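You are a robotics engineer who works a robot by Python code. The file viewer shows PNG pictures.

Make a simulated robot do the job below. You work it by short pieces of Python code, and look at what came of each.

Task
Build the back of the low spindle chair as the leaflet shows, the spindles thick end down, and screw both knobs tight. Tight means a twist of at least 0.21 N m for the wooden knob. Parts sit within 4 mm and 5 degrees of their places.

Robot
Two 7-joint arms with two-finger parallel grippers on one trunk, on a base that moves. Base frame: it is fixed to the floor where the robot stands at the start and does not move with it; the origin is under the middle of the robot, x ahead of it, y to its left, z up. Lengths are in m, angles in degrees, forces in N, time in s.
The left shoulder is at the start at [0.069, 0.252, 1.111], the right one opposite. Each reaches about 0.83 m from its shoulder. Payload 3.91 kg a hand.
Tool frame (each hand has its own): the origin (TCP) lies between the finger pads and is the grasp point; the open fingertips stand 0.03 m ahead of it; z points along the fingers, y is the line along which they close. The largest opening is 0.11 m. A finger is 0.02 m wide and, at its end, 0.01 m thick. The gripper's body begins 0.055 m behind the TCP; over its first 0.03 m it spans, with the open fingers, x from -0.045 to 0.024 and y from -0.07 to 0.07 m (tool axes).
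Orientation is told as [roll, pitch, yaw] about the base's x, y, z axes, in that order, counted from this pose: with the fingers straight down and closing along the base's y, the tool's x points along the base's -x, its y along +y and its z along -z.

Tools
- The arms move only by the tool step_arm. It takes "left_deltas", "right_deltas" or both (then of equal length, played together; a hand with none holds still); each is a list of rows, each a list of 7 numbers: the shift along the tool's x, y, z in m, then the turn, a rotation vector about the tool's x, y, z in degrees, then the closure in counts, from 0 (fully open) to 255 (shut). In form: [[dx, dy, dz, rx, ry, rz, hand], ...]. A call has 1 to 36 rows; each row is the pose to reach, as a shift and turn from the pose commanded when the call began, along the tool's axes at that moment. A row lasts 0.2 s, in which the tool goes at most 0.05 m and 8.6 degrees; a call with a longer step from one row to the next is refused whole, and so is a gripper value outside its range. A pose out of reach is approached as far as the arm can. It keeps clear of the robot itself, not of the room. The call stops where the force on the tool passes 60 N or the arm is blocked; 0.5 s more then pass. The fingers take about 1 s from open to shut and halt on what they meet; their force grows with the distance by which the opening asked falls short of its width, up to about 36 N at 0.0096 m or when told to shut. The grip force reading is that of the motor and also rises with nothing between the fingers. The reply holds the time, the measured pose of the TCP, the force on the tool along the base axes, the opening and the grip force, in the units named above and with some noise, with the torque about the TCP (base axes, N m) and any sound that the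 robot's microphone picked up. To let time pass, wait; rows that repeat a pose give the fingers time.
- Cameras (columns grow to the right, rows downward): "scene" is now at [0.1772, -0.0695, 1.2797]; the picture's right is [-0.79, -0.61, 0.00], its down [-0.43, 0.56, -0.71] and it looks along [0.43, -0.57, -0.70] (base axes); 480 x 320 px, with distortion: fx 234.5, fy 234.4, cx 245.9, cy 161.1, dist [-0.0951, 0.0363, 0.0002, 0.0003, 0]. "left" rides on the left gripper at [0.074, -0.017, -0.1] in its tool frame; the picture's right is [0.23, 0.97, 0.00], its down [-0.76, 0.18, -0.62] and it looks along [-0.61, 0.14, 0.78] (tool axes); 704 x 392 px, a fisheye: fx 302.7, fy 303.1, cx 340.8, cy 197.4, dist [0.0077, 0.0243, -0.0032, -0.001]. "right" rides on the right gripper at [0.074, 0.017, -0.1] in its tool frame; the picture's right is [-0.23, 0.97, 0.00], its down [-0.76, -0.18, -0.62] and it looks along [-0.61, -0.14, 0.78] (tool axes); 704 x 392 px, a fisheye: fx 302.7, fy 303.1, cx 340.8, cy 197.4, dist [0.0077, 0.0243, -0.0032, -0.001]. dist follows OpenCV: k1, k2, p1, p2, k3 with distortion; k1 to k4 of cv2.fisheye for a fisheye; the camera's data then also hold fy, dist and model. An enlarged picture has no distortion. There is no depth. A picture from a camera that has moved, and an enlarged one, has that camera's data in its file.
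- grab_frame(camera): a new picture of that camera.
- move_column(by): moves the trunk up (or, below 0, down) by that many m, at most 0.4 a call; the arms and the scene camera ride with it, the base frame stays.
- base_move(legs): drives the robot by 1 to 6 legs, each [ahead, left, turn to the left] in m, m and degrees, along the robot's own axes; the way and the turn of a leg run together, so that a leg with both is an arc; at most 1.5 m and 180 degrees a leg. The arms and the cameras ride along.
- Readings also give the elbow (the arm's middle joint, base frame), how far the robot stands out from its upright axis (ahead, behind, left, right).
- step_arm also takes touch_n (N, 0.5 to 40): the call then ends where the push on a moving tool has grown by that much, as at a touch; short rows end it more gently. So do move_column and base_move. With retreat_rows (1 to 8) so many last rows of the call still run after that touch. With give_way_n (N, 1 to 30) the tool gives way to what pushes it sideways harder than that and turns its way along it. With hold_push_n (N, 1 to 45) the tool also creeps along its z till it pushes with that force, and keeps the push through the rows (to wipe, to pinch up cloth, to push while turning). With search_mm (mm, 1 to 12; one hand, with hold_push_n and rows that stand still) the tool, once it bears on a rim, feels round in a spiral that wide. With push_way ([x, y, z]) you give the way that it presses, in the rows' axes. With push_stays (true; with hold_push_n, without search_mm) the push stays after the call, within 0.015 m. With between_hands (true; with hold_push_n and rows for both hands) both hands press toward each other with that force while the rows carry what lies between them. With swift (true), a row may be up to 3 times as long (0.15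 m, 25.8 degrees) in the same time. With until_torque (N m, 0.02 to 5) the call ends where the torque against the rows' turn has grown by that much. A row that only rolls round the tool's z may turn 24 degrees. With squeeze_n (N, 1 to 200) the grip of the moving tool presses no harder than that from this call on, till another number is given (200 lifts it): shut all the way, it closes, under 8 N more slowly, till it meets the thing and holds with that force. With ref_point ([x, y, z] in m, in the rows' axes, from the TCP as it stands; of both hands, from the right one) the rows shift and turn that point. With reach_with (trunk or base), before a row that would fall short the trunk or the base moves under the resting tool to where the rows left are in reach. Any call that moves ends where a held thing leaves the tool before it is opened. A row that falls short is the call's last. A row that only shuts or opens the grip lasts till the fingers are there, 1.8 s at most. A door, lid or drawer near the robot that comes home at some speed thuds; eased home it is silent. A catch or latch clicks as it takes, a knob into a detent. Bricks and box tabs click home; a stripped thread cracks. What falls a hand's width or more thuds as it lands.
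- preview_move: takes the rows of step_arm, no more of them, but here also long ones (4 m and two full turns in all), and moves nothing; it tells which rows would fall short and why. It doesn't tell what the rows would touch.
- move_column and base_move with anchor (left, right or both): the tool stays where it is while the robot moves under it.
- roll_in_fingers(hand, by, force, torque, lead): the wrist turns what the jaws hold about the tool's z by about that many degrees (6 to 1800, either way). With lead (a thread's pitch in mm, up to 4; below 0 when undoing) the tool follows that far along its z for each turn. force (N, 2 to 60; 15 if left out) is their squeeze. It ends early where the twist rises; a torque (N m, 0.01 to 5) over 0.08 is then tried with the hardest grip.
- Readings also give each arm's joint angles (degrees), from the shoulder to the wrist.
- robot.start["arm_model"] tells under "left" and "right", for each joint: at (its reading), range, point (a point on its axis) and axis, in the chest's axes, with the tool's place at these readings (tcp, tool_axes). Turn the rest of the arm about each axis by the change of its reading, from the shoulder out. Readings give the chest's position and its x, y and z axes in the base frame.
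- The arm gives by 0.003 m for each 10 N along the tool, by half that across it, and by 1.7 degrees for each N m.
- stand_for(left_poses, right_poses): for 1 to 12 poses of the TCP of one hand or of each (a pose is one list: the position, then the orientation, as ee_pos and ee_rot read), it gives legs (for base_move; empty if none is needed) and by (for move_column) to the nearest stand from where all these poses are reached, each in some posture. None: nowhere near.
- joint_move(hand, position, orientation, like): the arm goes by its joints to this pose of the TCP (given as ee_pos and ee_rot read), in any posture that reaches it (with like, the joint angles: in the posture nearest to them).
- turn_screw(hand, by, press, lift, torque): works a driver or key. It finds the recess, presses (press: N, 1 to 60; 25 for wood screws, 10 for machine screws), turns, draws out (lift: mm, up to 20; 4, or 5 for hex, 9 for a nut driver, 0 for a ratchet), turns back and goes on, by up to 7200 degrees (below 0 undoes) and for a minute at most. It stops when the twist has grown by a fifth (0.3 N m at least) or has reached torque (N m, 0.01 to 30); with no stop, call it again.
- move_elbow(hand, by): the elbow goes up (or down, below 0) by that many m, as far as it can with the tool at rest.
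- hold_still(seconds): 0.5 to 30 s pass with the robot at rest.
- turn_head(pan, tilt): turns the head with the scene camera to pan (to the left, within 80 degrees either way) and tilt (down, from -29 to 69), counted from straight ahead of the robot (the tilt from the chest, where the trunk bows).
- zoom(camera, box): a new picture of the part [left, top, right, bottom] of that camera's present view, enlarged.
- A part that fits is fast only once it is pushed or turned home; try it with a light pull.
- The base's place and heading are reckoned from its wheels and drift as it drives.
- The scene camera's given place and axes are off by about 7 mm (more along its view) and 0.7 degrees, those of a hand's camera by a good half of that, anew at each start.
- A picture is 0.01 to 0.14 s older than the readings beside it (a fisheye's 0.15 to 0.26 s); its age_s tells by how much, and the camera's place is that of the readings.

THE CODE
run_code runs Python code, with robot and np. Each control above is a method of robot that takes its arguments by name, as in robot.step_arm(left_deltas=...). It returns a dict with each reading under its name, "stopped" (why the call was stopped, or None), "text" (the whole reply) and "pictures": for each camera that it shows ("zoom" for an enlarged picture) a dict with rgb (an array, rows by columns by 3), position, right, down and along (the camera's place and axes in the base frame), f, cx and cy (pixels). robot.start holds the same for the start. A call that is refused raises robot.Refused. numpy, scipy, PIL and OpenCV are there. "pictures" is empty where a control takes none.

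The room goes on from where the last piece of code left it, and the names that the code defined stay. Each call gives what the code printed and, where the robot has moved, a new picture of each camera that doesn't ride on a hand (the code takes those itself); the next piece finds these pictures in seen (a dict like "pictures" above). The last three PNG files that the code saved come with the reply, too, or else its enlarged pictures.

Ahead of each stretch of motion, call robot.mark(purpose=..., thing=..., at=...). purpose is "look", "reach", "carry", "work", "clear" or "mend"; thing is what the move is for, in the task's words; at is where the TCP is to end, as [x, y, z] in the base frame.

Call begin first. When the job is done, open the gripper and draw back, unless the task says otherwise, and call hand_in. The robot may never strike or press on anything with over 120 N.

Request:
begin()

```text
The code runs in /workdir/runs/start0.
t: 0.0
left_ee_pos: [0.4786, -0.0141, 1.086]
left_ee_rot: [-0.1, 0.0, 0.1]
left_wrist_force: [0.3, 0.1, -0.3]
left_ft_torque: [0.02, 0.02, 0.01]
left_gripper_width: 0.1103
left_gripper_force: 0.0
left_joint angles: [122.6, 4.9, -65.4, 84.0, 91.2, -115.2, 80.2]
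left_elbow: [0.4007, 0.2539, 1.1452]
right_ee_pos: [0.2887, -0.4384, 1.0861]
right_ee_rot: [0.1, -0.1, 0.1]
right_wrist_force: [-0.1, -0.2, 0.2]
right_ft_torque: [-0.01, 0.01, -0.02]
right_gripper_width: 0.11
right_gripper_force: 0.1
right_joint angles: [63.0, 122.6, -18.0, 128.6, 123.2, -88.1, 23.3]
right_elbow: [-0.0027, -0.5363, 1.2696]
trunk travel left (down, up): [-0.375, 0.139]
robot x, y, heading: [0.0006, -0.0006, 0.0]
stands out: [0.525, 0.3, 0.323, 0.616]
chest position: [0.0516, -0.0008, 1.1206]
chest axes: [[0.8749, 0.0, -0.4843], [0.0, 1.0, 0.0], [0.4843, 0.0, 0.8749]]
head pan, tilt: [-52.6, 44.5]
at 0 s; pictures: scene
```

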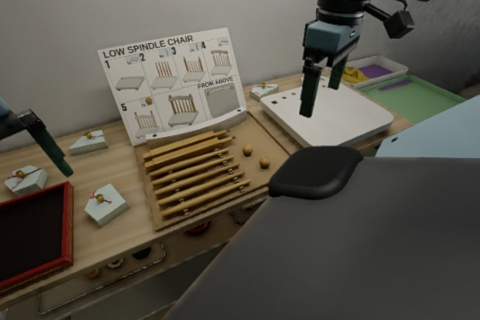

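```python
print(robot.start.keys())
for k,v in robot.start.items():
    if k not in ('pictures','text'): print(k,v)
s=robot.start['pictures']['scene']
print({k:v for k,v in s.items() if k!='rgb'})
r=robot.zoom(camera='scene',box=[90,20,250,150])
print(r['text'])
r=robot.zoom(camera='scene',box=[130,110,290,235])
r=robot.zoom(camera='scene',box=[245,60,405,170])
```

```text
dict_keys(['stopped', 'text', 't', 'left_ee_pos', 'left_ee_rot', 'left_wrist_force', 'left_ft_torque', 'left_gripper_width', 'left_gripper_force', 'left_joint angles', 'left_elbow', 'right_ee_pos', 'right_ee_rot', 'right_wrist_force', 'right_ft_torque', 'right_gripper_width', 'right_gripper_force', 'right_joint angles', 'right_elbow', 'trunk travel left (down, up)', 'robot x, y, heading', 'stands out', 'chest position', 'chest axes', 'head pan, tilt', 'pictures', 'arm_model'])
stopped None
t 0.0
left_ee_pos [0.4786, -0.0141, 1.086]
left_ee_rot [-0.1, 0.0, 0.1]
left_wrist_force [0.3, 0.1, -0.3]
left_ft_torque [0.02, 0.02, 0.01]
left_gripper_width 0.1103
left_gripper_force 0.0
left_joint angles [122.6, 4.9, -65.4, 84.0, 91.2, -115.2, 80.2]
left_elbow [0.4007, 0.2539, 1.1452]
right_ee_pos [0.2887, -0.4384, 1.0861]
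right_ee_rot [0.1, -0.1, 0.1]
right_wrist_force [-0.1, -0.2, 0.2]
right_ft_torque [-0.01, 0.01, -0.02]
right_gripper_width 0.11
right_gripper_force 0.1
right_joint angles [63.0, 122.6, -18.0, 128.6, 123.2, -88.1, 23.3]
right_elbow [-0.0027, -0.5363, 1.2696]
trunk travel left (down, up) [-0.375, 0.139]
robot x, y, heading [0.0006, -0.0006, 0.0]
stands out [0.525, 0.3, 0.323, 0.616]
chest position [0.0516, -0.0008, 1.1206]
chest axes [[0.8749, 0.0, -0.4843], [0.0, 1.0, 0.0], [0.4843, 0.0, 0.8749]]
head pan, tilt [-52.6, 44.5]
arm_model {'left': {'at': [122.61, 4.88, -65.36, 83.96, 91.19, -115.17, 80.23], 'range': [[-66.0, 170.0], [-23.0, 147.0], [-147.0, 147.0], [2.0, 144.0], [-164.0, 164.0], [-115.0, 115.0], [-172.0, 172.0]], 'point': [[0.02, 0.182, 0.0], [0.02, 0.252, 0.0], [0.1038, 0.2605, 0.0536], [0.2945, 0.2531, 0.1905], [0.3132, 0.1709, 0.2492], [0.2985, -0.0154, 0.3426], [0.3251, -0.0154, 0.2945]], 'axis': [[0.0, -1.0, 0.0], [-0.5389, 0.0, 0.8424], [-0.8393, -0.085, -0.537], [0.5197, -0.4154, -0.7465], [0.0704, 0.8917, -0.4472], [-0.862, -0.1712, -0.4771], [-0.4842, 0.0001, 0.8749]], 'slides': [False, False, False, False, False, False, False], 'tcp': [0.3905, -0.0154, 0.1764], 'tool_axes': [[-0.8749, -0.0015, -0.4842], [-0.0013, 1.0, -0.0008], [0.4842, -0.0001, -0.8749]]}, 'right': {'at': [63.01, 122.61, -18.01, 128.6, 123.17, -88.11, 23.29], 'range': [[-66.0, 170.0], [-23.0, 147.0], [-147.0, 147.0], [2.0, 144.0], [-164.0, 164.0], [-115.0, 115.0], [-172.0, 172.0]], 'point': [[0.02, -0.182, 0.0], [0.02, -0.252, 0.0], [-0.0279, -0.3361, 0.0244], [-0.1199, -0.5373, 0.1033], [-0.0383, -0.5214, 0.1637], [0.1327, -0.4388, 0.2508], [0.1594, -0.4387, 0.2028]], 'axis': [[0.0, -1.0, 0.0], [-0.4539, 0.0, -0.8911], [-0.4802, -0.8424, 0.2446], [-0.5735, 0.5125, 0.6391], [0.8183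, 0.3953, 0.4173], [0.3463, -0.9185, 0.1911], [0.4855, 0.0012, -0.8742]], 'slides': [False, False, False, False, False, False, False], 'tcp': [0.2249, -0.4385, 0.0847], 'tool_axes': [[-0.8742, -0.0001, -0.4855], [-0.0007, 1.0, 0.001], [0.4855, 0.0012, -0.8742]]}}
{'position': array([ 0.1772, -0.0695,  1.2797]), 'right': array([-0.7941, -0.6077,  0.    ]), 'down': array([-0.4258,  0.5564, -0.7136]), 'along': array([ 0.4337, -0.5667, -0.7006]), 'f': 234.5, 'cx': 245.9, 'cy': 161.1, 'fy': 234.4, 'dist': array([-0.0951,  0.0363,  0.0002,  0.0003,  0.    ]), 'model': 'radial', 'age_s': 0.018}
2.31 times; it has an f, cx and cy of its own
at 0 s; pictures: 002_zoom.png, 003_zoom.png, 004_zoom.png
```

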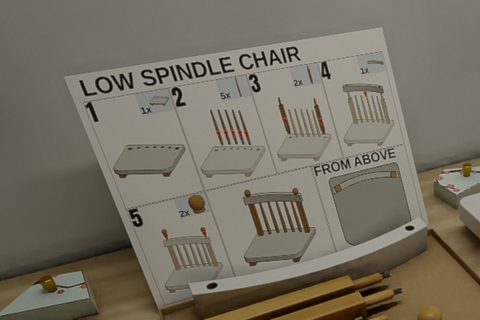

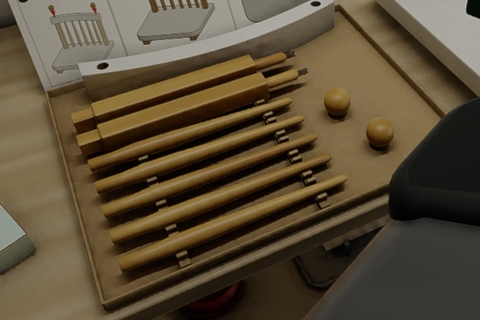

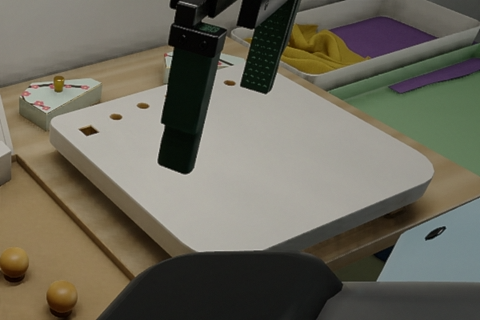

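```python
from PIL import Image
import cv2
def save(p,name,scale=1):
    im=Image.fromarray(p['rgb'] if isinstance(p,dict) else p)
    if scale!=1: im=im.resize((int(im.width*scale),int(im.height*scale)),Image.LANCZOS)
    im.save(name)
z=[]
for b in ([100,40,180,100],[160,30,240,90],[115,85,195,145],[175,70,255,130]):
    z.append(robot.zoom(camera='scene',box=b)['pictures']['zoom']['rgb'])
print([a.shape for a in z])
big=np.vstack([np.hstack(z[:2]),np.hstack(z[2:])])
save(big,'leaf.png',1.5)
L0=robot.grab_frame(camera='left')['pictures']['left']
R0=robot.grab_frame(camera='right')['pictures']['right']
save(L0,'l.png',1.5);save(R0,'r.png',1.5)
print({k:v for k,v in R0.items() if k!='rgb'})
```

```text
[(320, 480, 3), (320, 480, 3), (320, 480, 3), (320, 480, 3)]
{'position': array([ 0.2143, -0.4218,  1.1847]), 'right': array([0.2275, 0.9738, 0.0019]), 'down': array([ 0.761 , -0.179 ,  0.6236]), 'along': array([ 0.6075, -0.1404, -0.7818]), 'f': 302.7, 'cx': 340.8, 'cy': 197.4, 'fy': 303.1, 'dist': array([ 0.0077,  0.0243, -0.0032, -0.001 ]), 'model': 'fisheye', 'age_s': 0.214}
at 0 s; pictures: leaf.png, l.png, r.png
```

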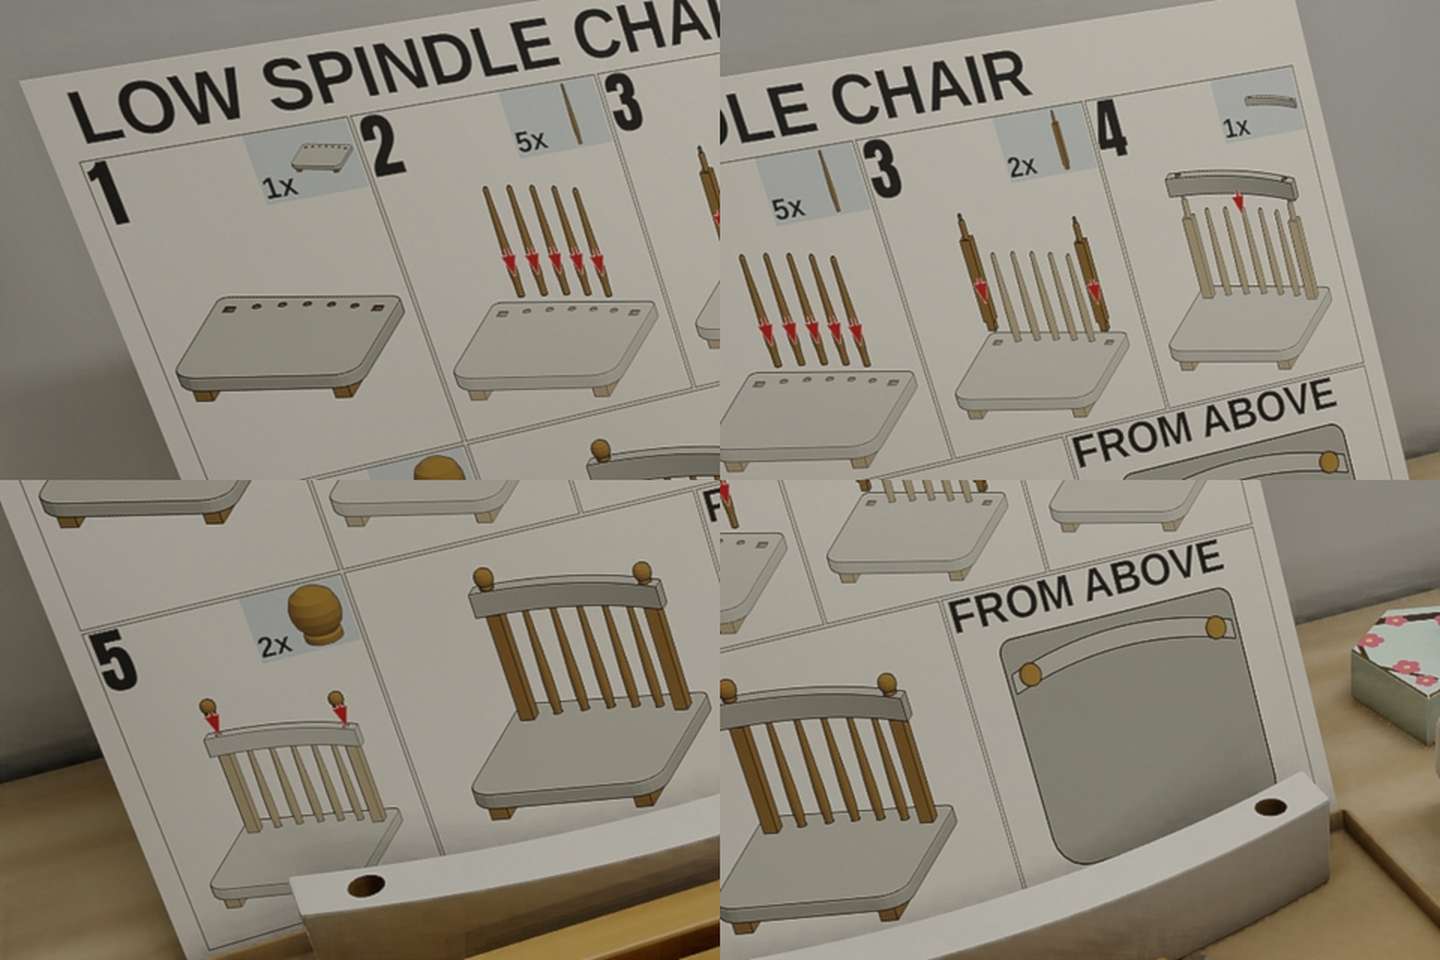

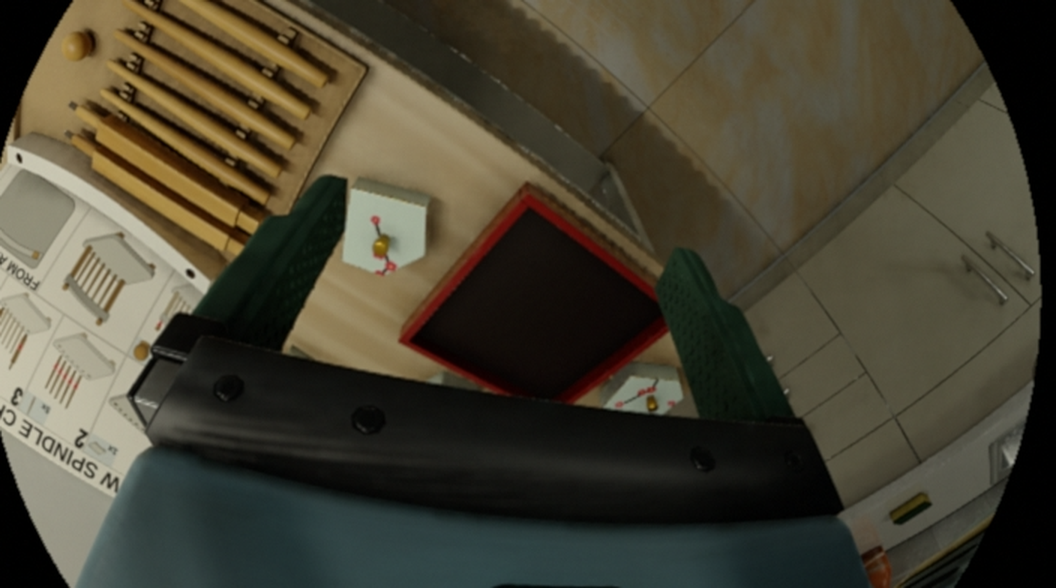

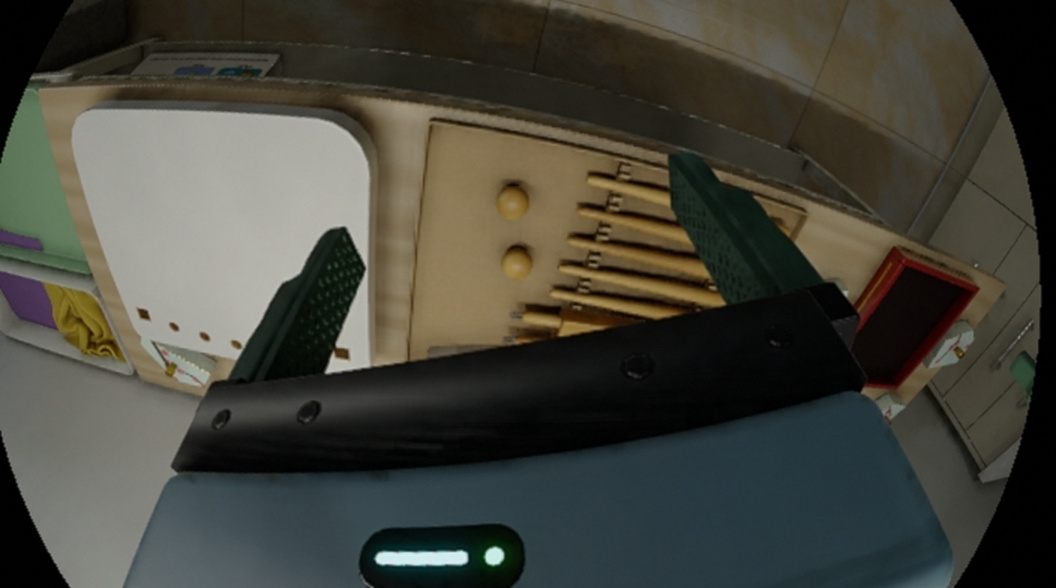

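```python
from scipy.spatial.transform import Rotation as Rot
from scipy.optimize import least_squares
from PIL import ImageDraw
def camR(p): return np.array([p['right'],p['down'],p['along']],float)
def ray(p,u,v):
    f=p['f'];fy=p.get('fy',f)
    K=np.array([[f,0,p['cx']],[0,fy,p['cy']],[0,0,1.]])
    pt=np.array([[[u,v]]],float)
    m=p.get('model')
    if m=='fisheye': x,y=cv2.fisheye.undistortPoints(pt,K,np.array(p['dist'],float))[0,0]
    elif m=='radial': x,y=cv2.undistortPoints(pt,K,np.array(p['dist'],float))[0,0]
    else: x,y=(u-p['cx'])/f,(v-p['cy'])/fy
    d=camR(p).T@np.array([x,y,1.]);return np.array(p['position'],float),d/np.linalg.norm(d)
def proj(p,X):
    X=np.atleast_2d(np.array(X,float));c=(X-p['position'])@camR(p).T
    f=p['f'];fy=p.get('fy',f);m=p.get('model')
    if m=='fisheye':
        r=np.hypot(c[:,0],c[:,1]);th=np.arctan2(r,c[:,2]);k=p['dist']
        td=th*(1+k[0]*th**2+k[1]*th**4+k[2]*th**6+k[3]*th**8)
        x=c[:,0]/np.maximum(r,1e-9)*td;y=c[:,1]/np.maximum(r,1e-9)*td
    else:
        x=c[:,0]/c[:,2];y=c[:,1]/c[:,2]
        if m=='radial':
            k=p['dist'];r2=x*x+y*y;s=1+k[0]*r2+k[1]*r2*r2+k[4]*r2**3
            x,y=x*s+2*k[2]*x*y+k[3]*(r2+2*x*x),y*s+k[2]*(r2+2*y*y)+2*k[3]*x*y
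    return np.stack([f*x+p['cx'],fy*y+p['cy']],1)
def onz(p,u,v,z):
    o,d=ray(p,u,v);return o+d*(z-o[2])/d[2]
def tri(*obs):
    A=np.zeros((3,3));b=np.zeros(3);rs=[]
    for p,u,v in obs:
        o,d=ray(p,u,v);M=np.eye(3)-np.outer(d,d);A+=M;b+=M@o;rs.append((o,M))
    X=np.linalg.solve(A,b)
    return X,[round(float(np.linalg.norm(M@(X-o)))*1000,1) for o,M in rs]
def Z(cam,box): return robot.zoom(camera=cam,box=list(box))['pictures']['zoom']
np.set_printoptions(precision=4,suppress=True,linewidth=160)
S0=s
zs1=Z('scene',[135,115,285,225]); zr1=Z('right',[270,70,550,250]); zl1=Z('left',[0,0,270,200])
for q in (zs1,zr1,zl1): print({k:(v if k!='rgb' else v.shape) for k,v in q.items()})
save(zs1,'a.png',2.5);save(zr1,'b.png',2);save(zl1,'c.png',2)
```

```text
{'position': array([ 0.1772, -0.0695,  1.2797]), 'right': array([-0.7941, -0.6077,  0.    ]), 'down': array([-0.4258,  0.5564, -0.7136]), 'along': array([ 0.4337, -0.5667, -0.7006]), 'f': 665.0, 'cx': 345.5, 'cy': 133.8, 'age_s': 0.018, 'rgb': (320, 480, 3)}
{'position': array([ 0.2143, -0.4218,  1.1847]), 'right': array([0.2275, 0.9738, 0.0019]), 'down': array([ 0.761 , -0.179 ,  0.6236]), 'along': array([ 0.6075, -0.1404, -0.7818]), 'f': 623.6, 'cx': 157.5, 'cy': 453.1, 'age_s': 0.214, 'rgb': (704, 704, 3)}
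{'position': array([ 0.4054, -0.034 ,  1.1857]), 'right': array([-0.2287,  0.9735, -0.0008]), 'down': array([0.761 , 0.1793, 0.6235]), 'along': array([ 0.6071,  0.1419, -0.7818]), 'f': 326.1, 'cx': 699.2, 'cy': 699.2, 'age_s': 0.217, 'rgb': (704, 704, 3)}
at 0 s; pictures: a.png, b.png, c.png
```

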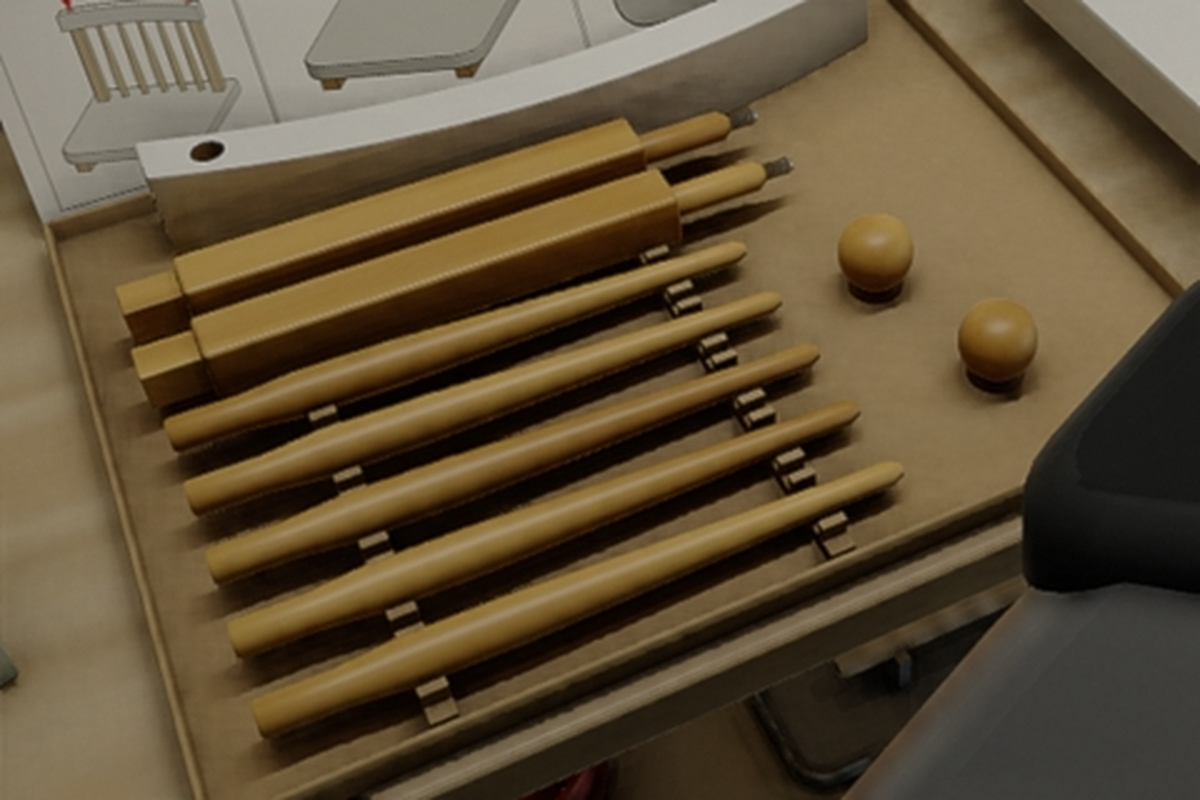

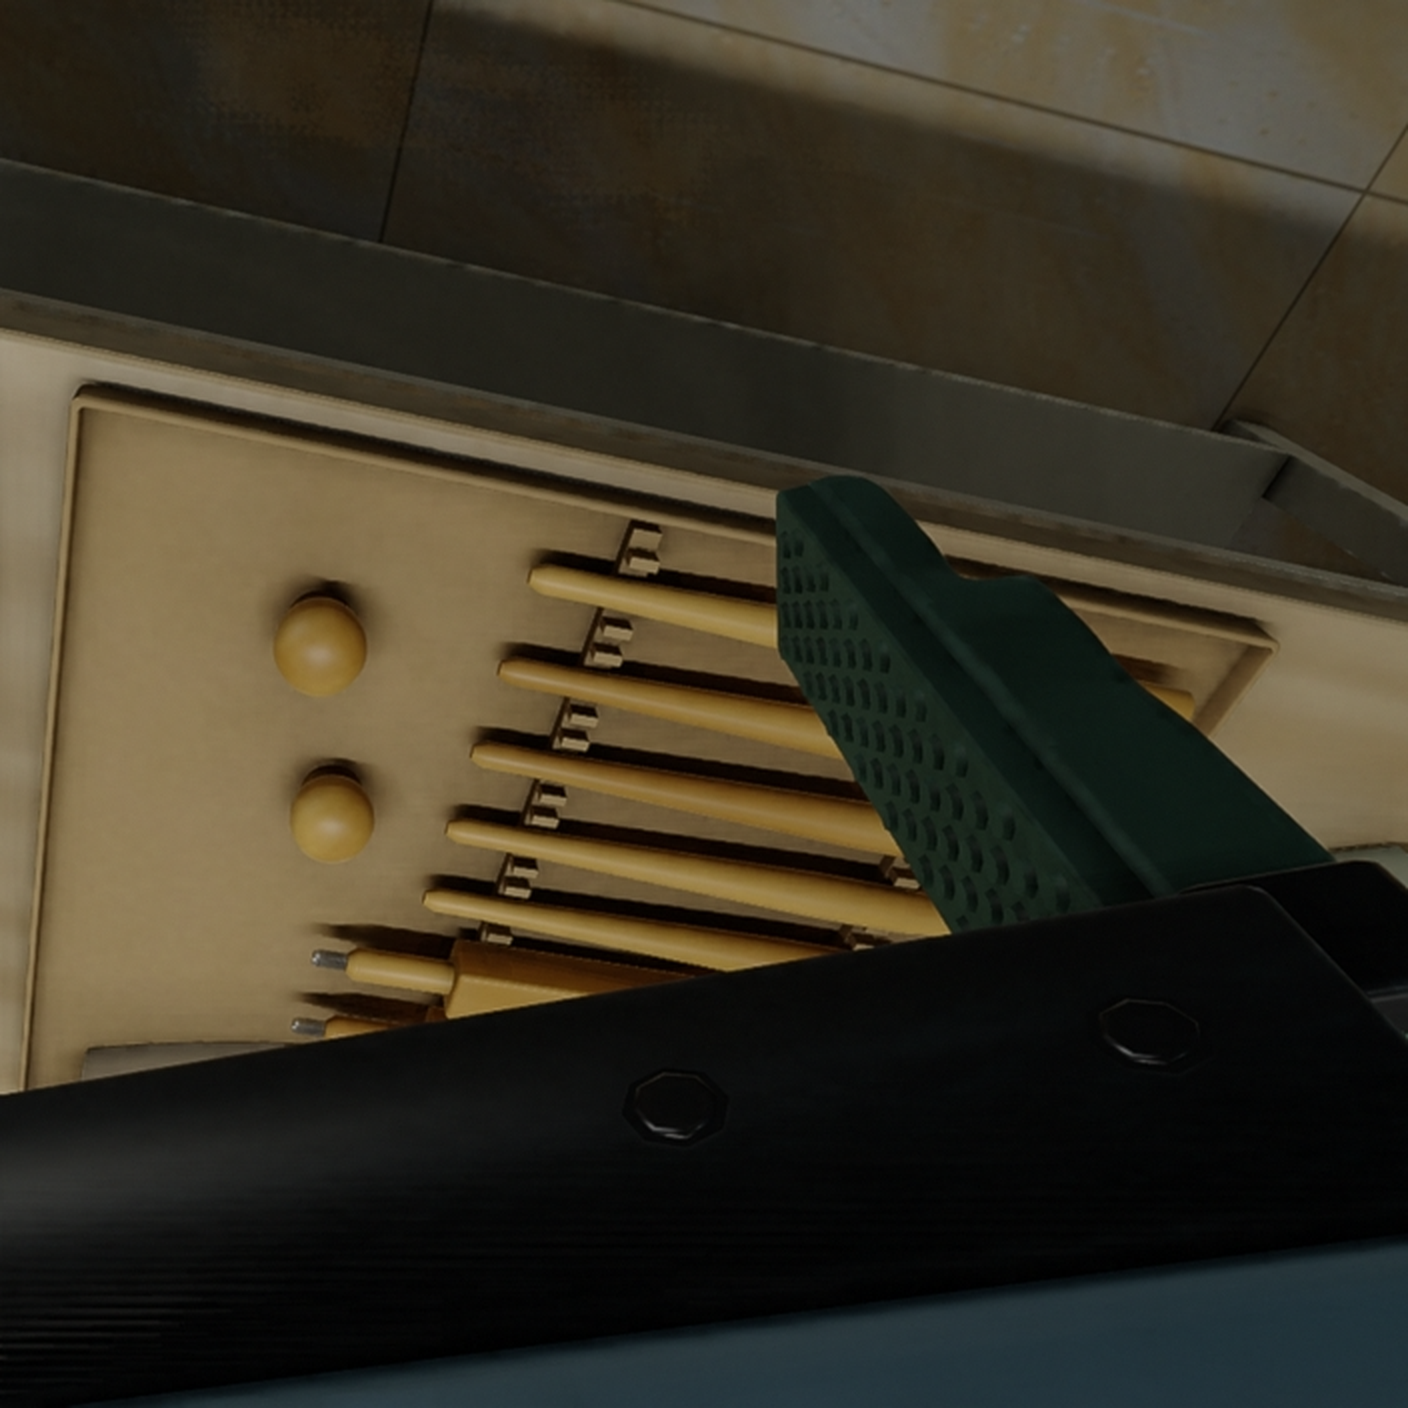

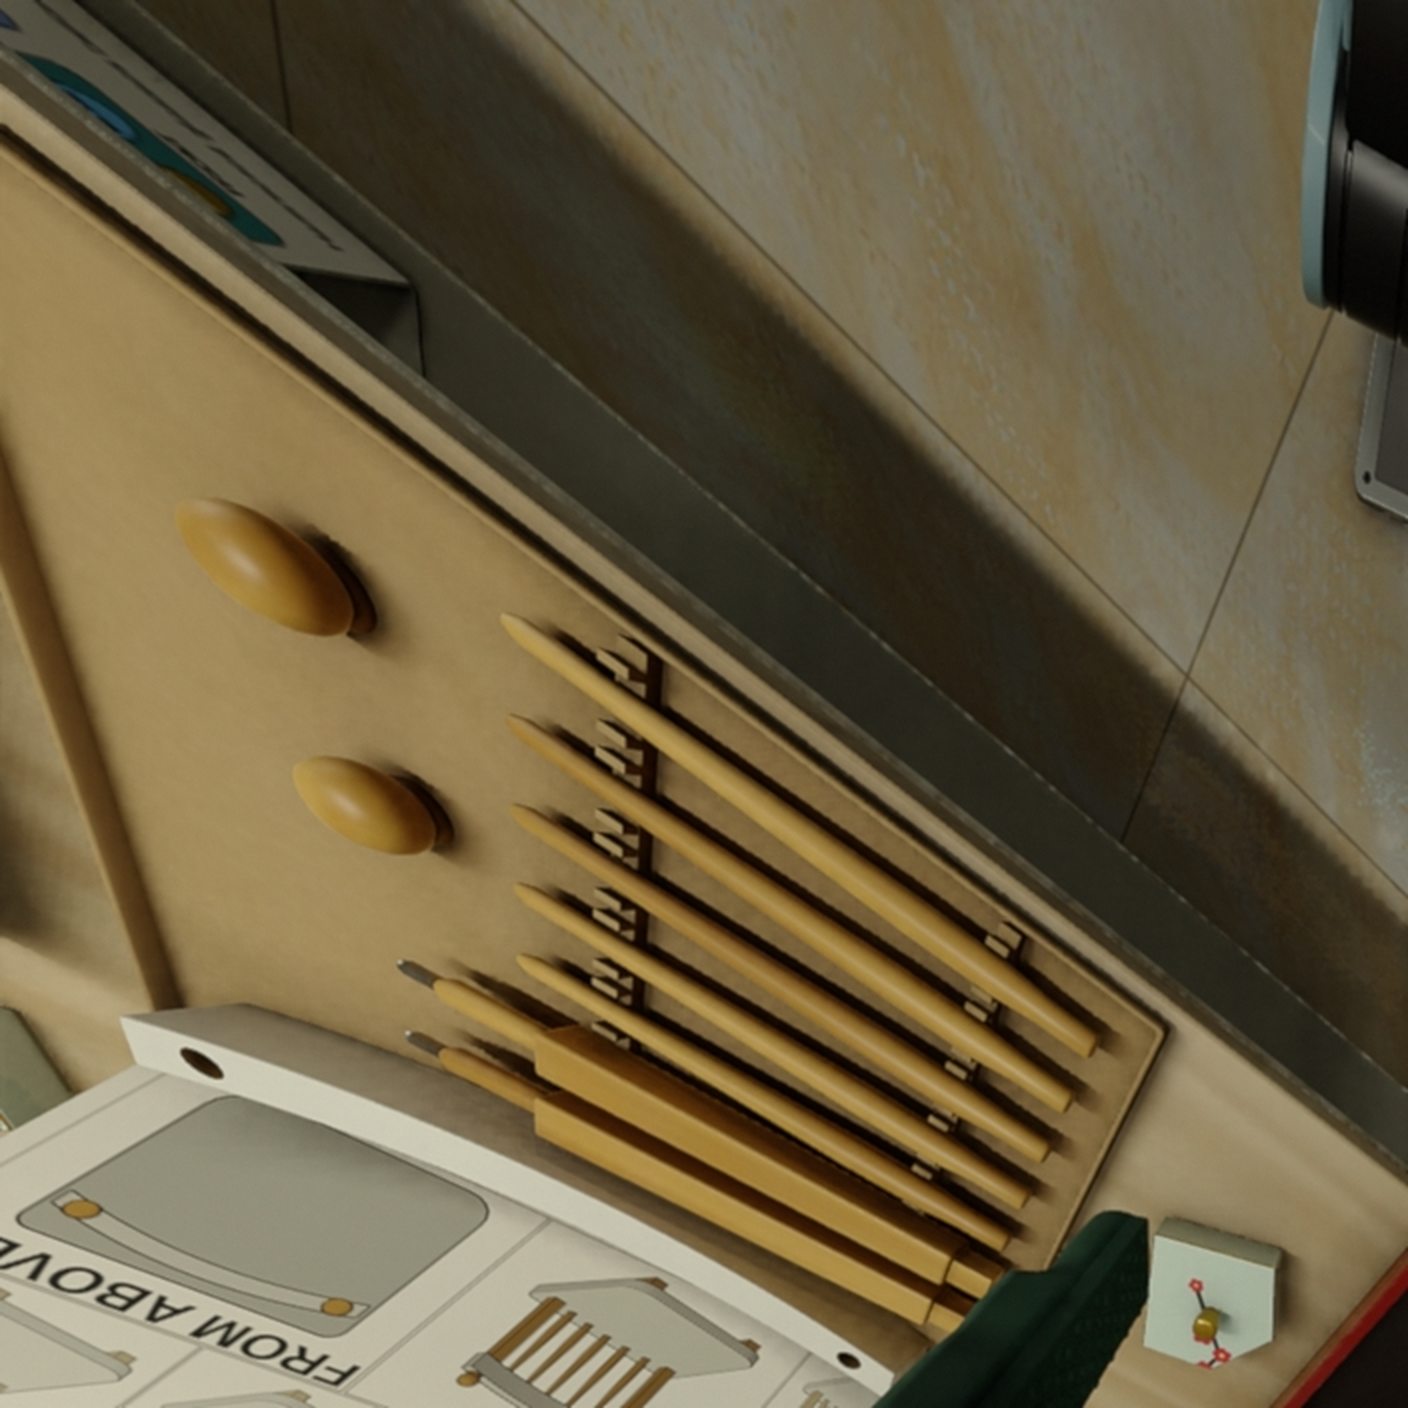

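```python
def o(p,sc,u,v): return (p,(u+.5)/sc-.5,(v+.5)/sc-.5)
thin=[((902,471),(530,578),(503,617)),((858,410),(499,672),(510,717)),((818,352),(472,756),(513,805)),((780,300),(446,830),(516,886)),((745,249),(424,900),(518,958)),
((997,338),(320,649),(265,567)),((875,252),(332,818),(364,805)),((790,164),(313,959),(401,965)),((754,116),(293,1025),(409,1036))]
for a,b,c in thin:
    print(tri(o(zs1,2.5,*a),o(zr1,2,*b),o(zl1,2,*c)), tri(o(zr1,2,*b),o(zl1,2,*c)))
thick=[((258,719),(1094,1046)),((233,639),(1070,1102)),((211,566),(1047,1150)),((189,498),(1026,1197)),((169,433),(1006,1241))]
for a,c in thick: print(tri(o(zs1,2.5,*a),o(zl1,2,*c)))
zr2=Z('right',[30,50,270,270]); zs2=Z('scene',[250,65,400,165]); zs3=Z('scene',[125,105,265,175])
save(zr2,'a.png',2);save(zs2,'b.png',3);save(zs3,'c.png',3)
```

```text
(array([ 0.4053, -0.3937,  0.8036]), [12.0, 10.5, 5.7]) (array([ 0.4037, -0.3928,  0.7932]), [4.7, 4.7])
(array([ 0.437 , -0.4081,  0.8031]), [12.6, 10.1, 5.7]) (array([ 0.4357, -0.4073,  0.7926]), [4.1, 4.1])
(array([ 0.4681, -0.4223,  0.8037]), [13.0, 10.3, 5.7]) (array([ 0.4673, -0.4217,  0.7931]), [4.0, 4.0])
(array([ 0.4999, -0.4372,  0.8028]), [12.9, 11.2, 5.0]) (array([ 0.4994, -0.4368,  0.7926]), [4.9, 4.9])
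(array([ 0.5315, -0.4516,  0.8034]), [13.0, 11.6, 4.8]) (array([ 0.5315, -0.4511,  0.7934]), [5.4, 5.4])
(array([ 0.4115, -0.4655,  0.8111]), [13.4, 11.1, 6.0]) (array([ 0.4099, -0.466 ,  0.7995]), [4.7, 4.7])
(array([ 0.4809, -0.4773,  0.8101]), [13.7, 12.1, 5.2]) (array([ 0.4801, -0.4777,  0.7991]), [5.4, 5.4])
(array([ 0.5456, -0.5001,  0.8109]), [13.6, 12.0, 4.5]) (array([ 0.5455, -0.5003,  0.8009]), [5.3, 5.3])
(array([ 0.5809, -0.5172,  0.8105]), [13.8, 12.5, 4.1]) (array([ 0.581 , -0.5175,  0.8006]), [5.8, 5.8])
(array([ 0.5078, -0.1776,  0.8164]), [7.9, 7.9])
(array([ 0.5391, -0.192 ,  0.8163]), [8.2, 8.2])
(array([ 0.568 , -0.2058,  0.818 ]), [8.4, 8.4])
(array([ 0.5998, -0.2205,  0.8174]), [8.3, 8.3])
(array([ 0.6328, -0.2362,  0.8161]), [8.1, 8.1])
at 0 s; pictures: a.png, b.png, c.png
```

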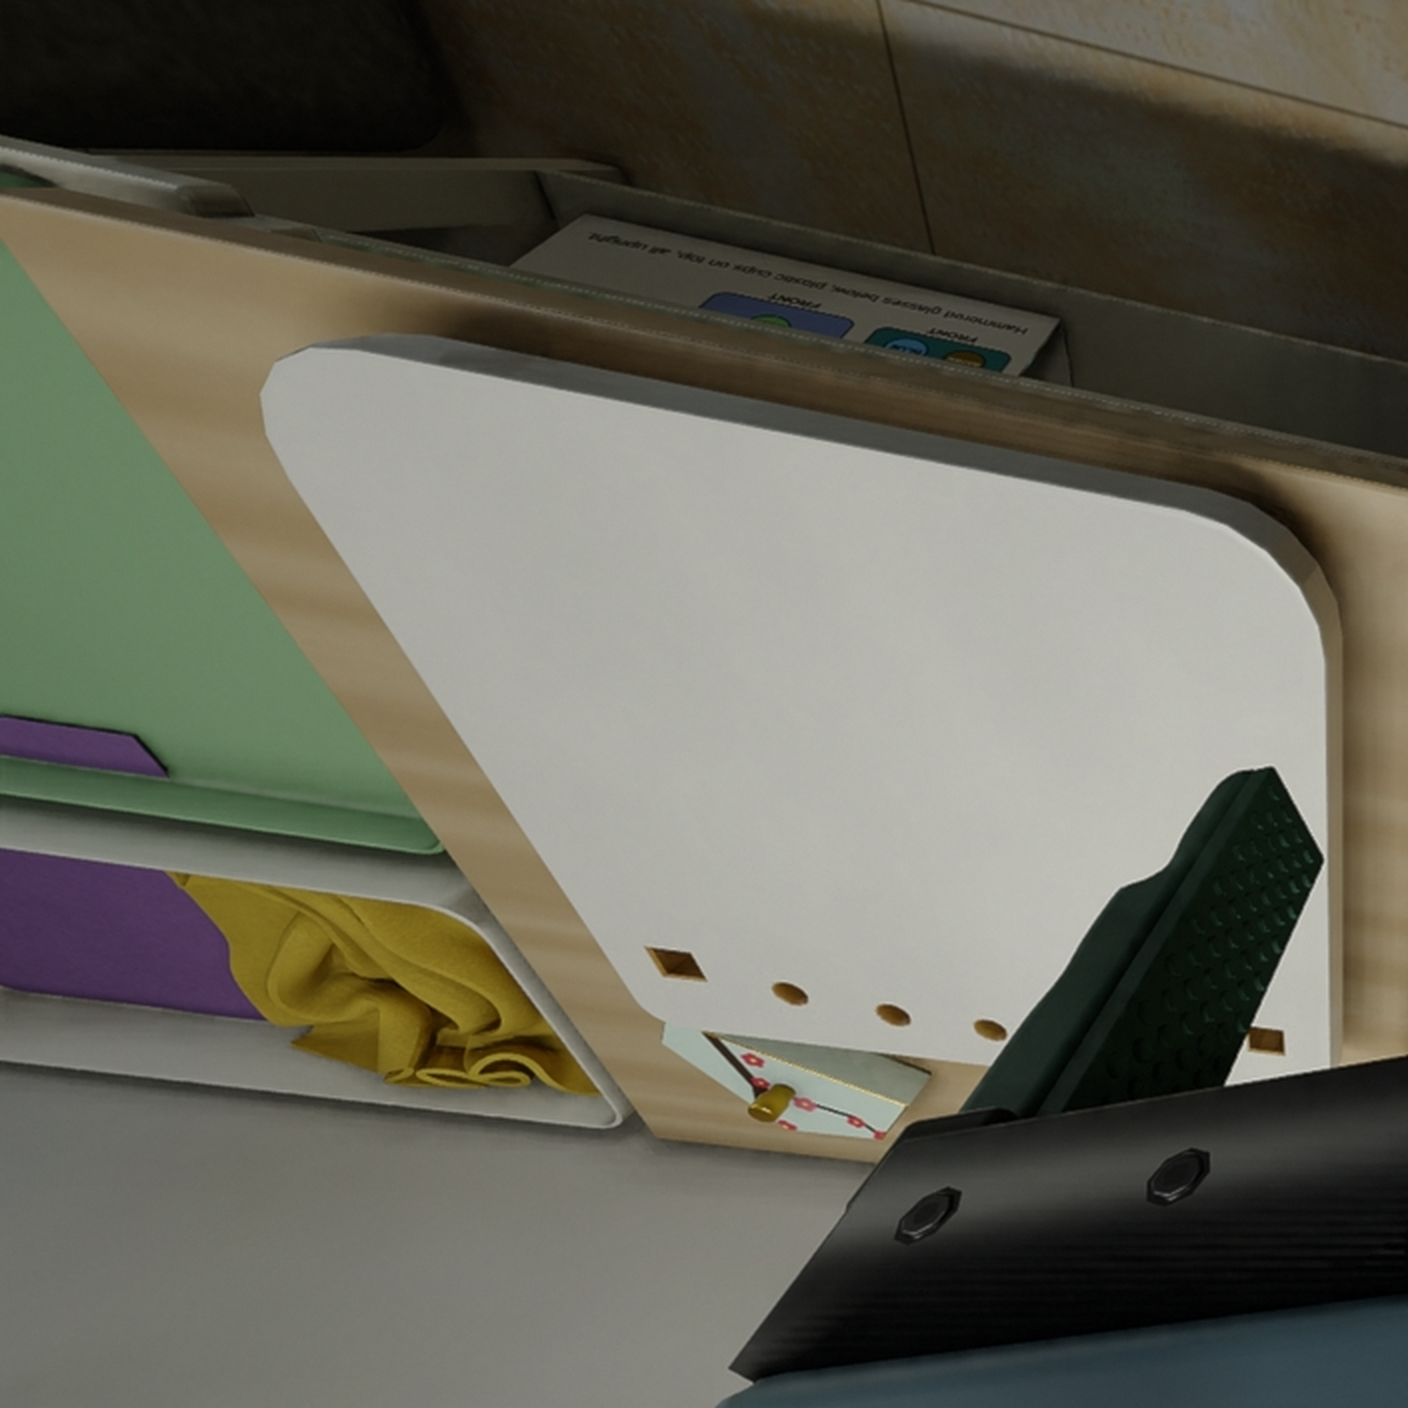

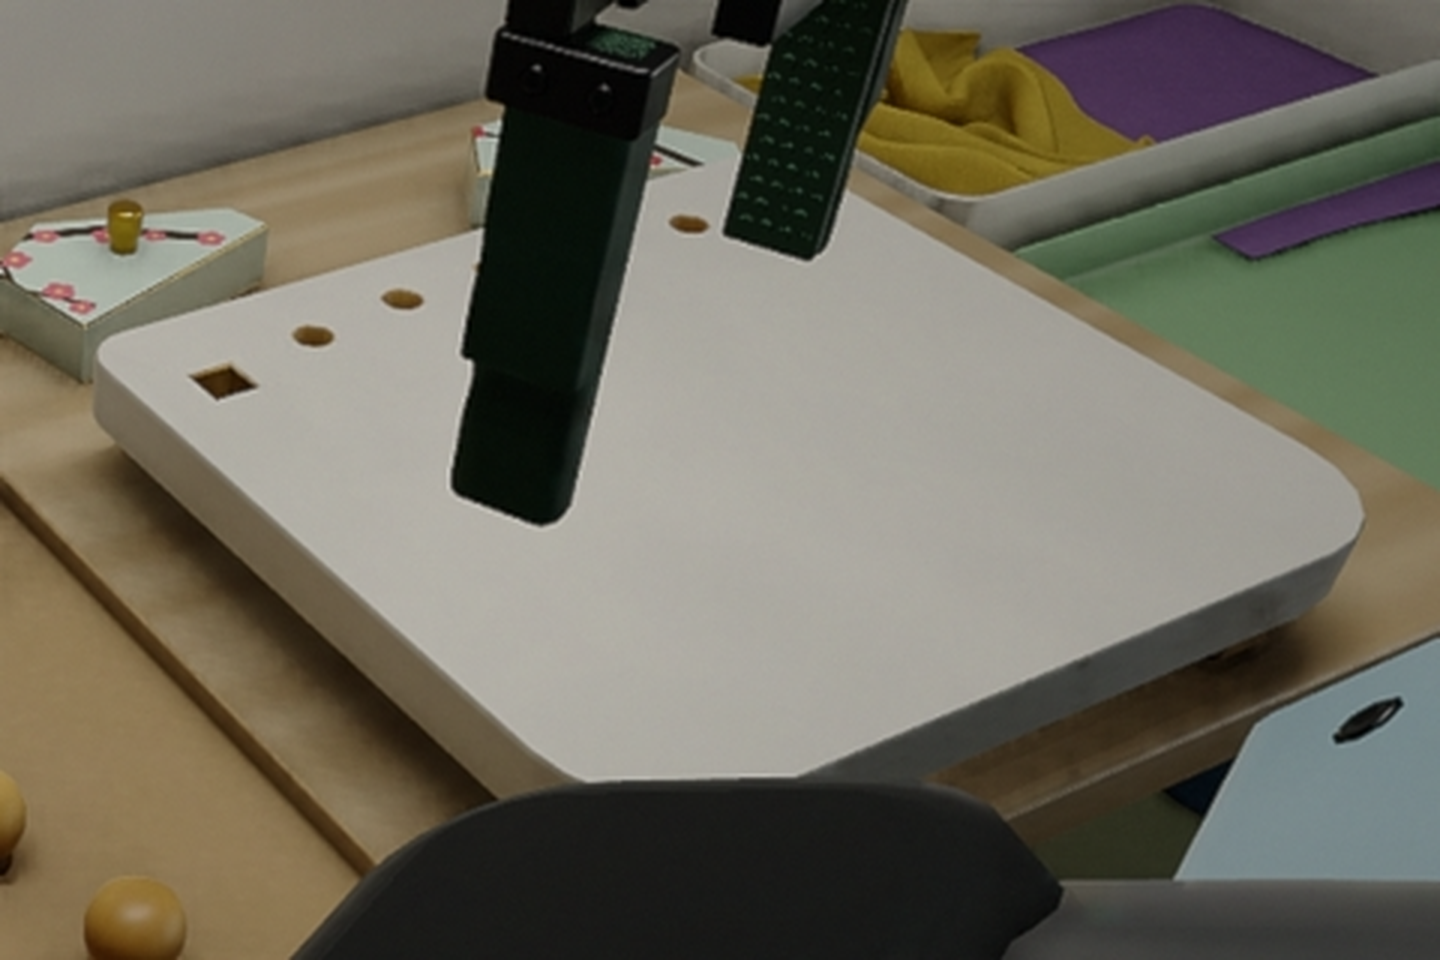

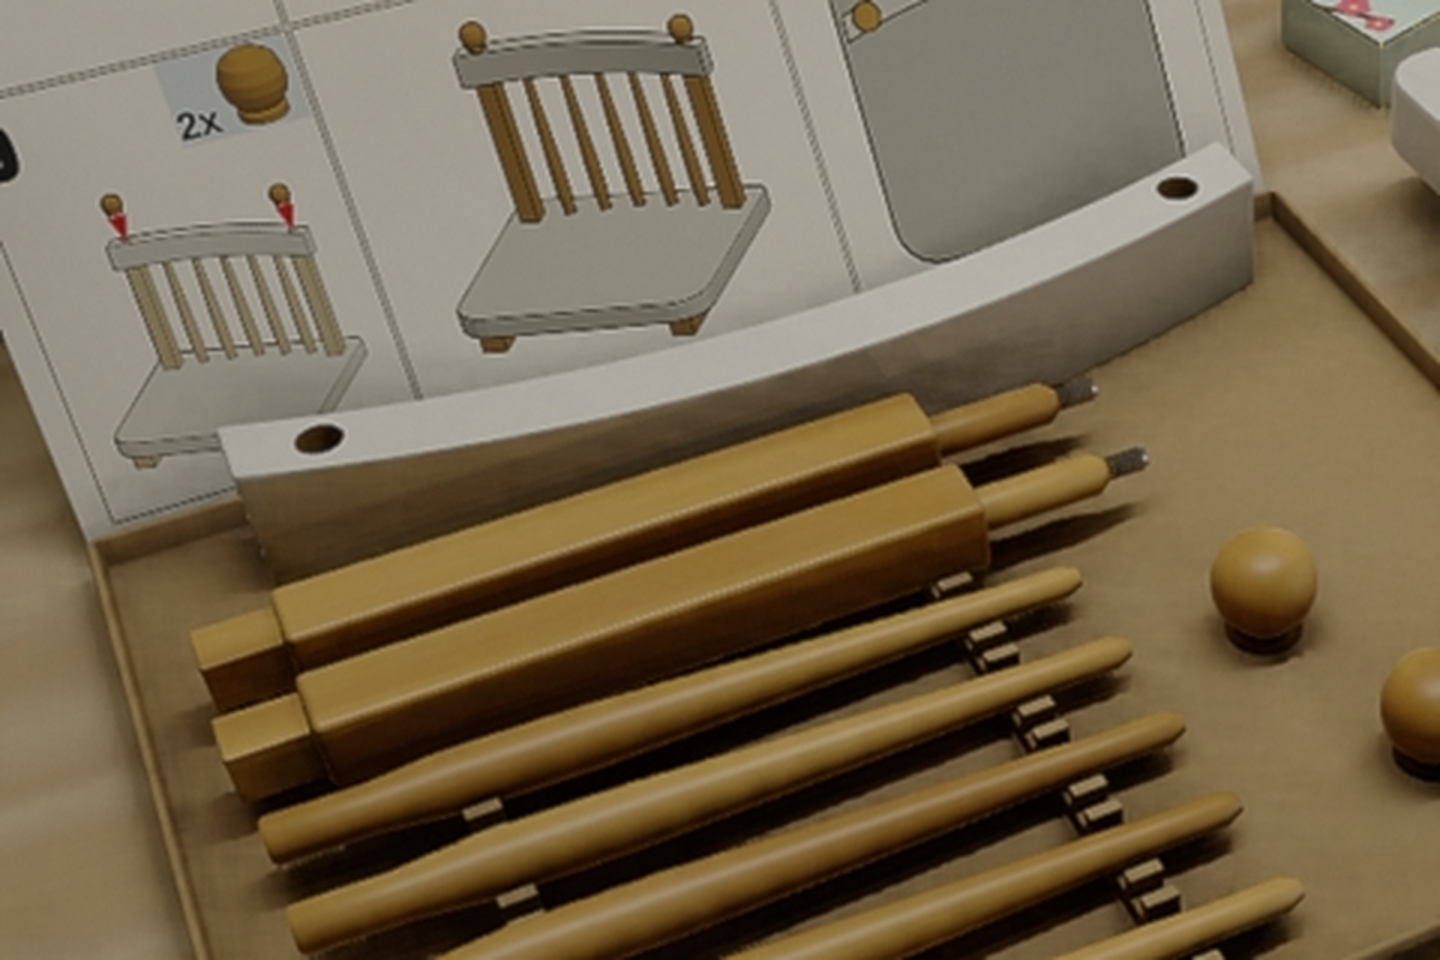

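```python
for a,b in [((224,382),(1266,1041)),((688,224),(790,993))]:
    print(tri(o(zs2,3,*a),o(zr2,2,*b)))
ang=np.radians(-25);Rt=np.array([[np.cos(ang),-np.sin(ang),0],[np.sin(ang),np.cos(ang),0],[0,0,1]])
for q in [(1266,1041),(990,1029),(893,1014),(790,993),(676,963)]:
    X=onz(*o(zr2,2,*q),0.825);print(X,Rt.T@X)
def ortho(p,z,x0,x1,y0,y1,res,Rw=np.eye(3)):
    xs=np.arange(x1,x0,-res);ys=np.arange(y1,y0,-res)
    XX,YY=np.meshgrid(xs,ys,indexing='ij');P=np.stack([XX.ravel(),YY.ravel(),np.full(XX.size,z)],1)@Rw.T
    uv=proj(p,P).astype(np.float32)
    uv[((P-p['position'])@p['along'])<0.02]=-10
    return cv2.remap(p['rgb'],uv[:,0].reshape(XX.shape),uv[:,1].reshape(XX.shape),cv2.INTER_CUBIC)
a=ortho(R0,0.78,0.3,1.1,-1.0,0.5,0.001,Rt);b=ortho(S0,0.78,0.3,1.1,-1.0,0.5,0.001,Rt)
save(np.vstack([a,b]),'a.png')
zb=Z('left',[0,0,392,392]);save(zb,'b.png',1.5)
zb2=Z('right',[200,0,500,120]);save(zb2,'c.png',1.5)
```

```text
(array([ 0.5151, -0.6793,  0.8645]), [12.7, 12.7])
(array([ 0.4122, -0.8402,  0.8954]), [12.5, 12.5])
[ 0.5331 -0.7031  0.825 ] [ 0.7803 -0.4119  0.825 ]
[ 0.4898 -0.8457  0.825 ] [ 0.8013 -0.5594  0.825 ]
[ 0.4678 -0.8892  0.825 ] [ 0.7998 -0.6081  0.825 ]
[ 0.442  -0.9311  0.825 ] [ 0.7941 -0.6571  0.825 ]
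[ 0.4107 -0.9717  0.825 ] [ 0.7829 -0.7071  0.825 ]
at 0 s; pictures: a.png, b.png, c.png
```

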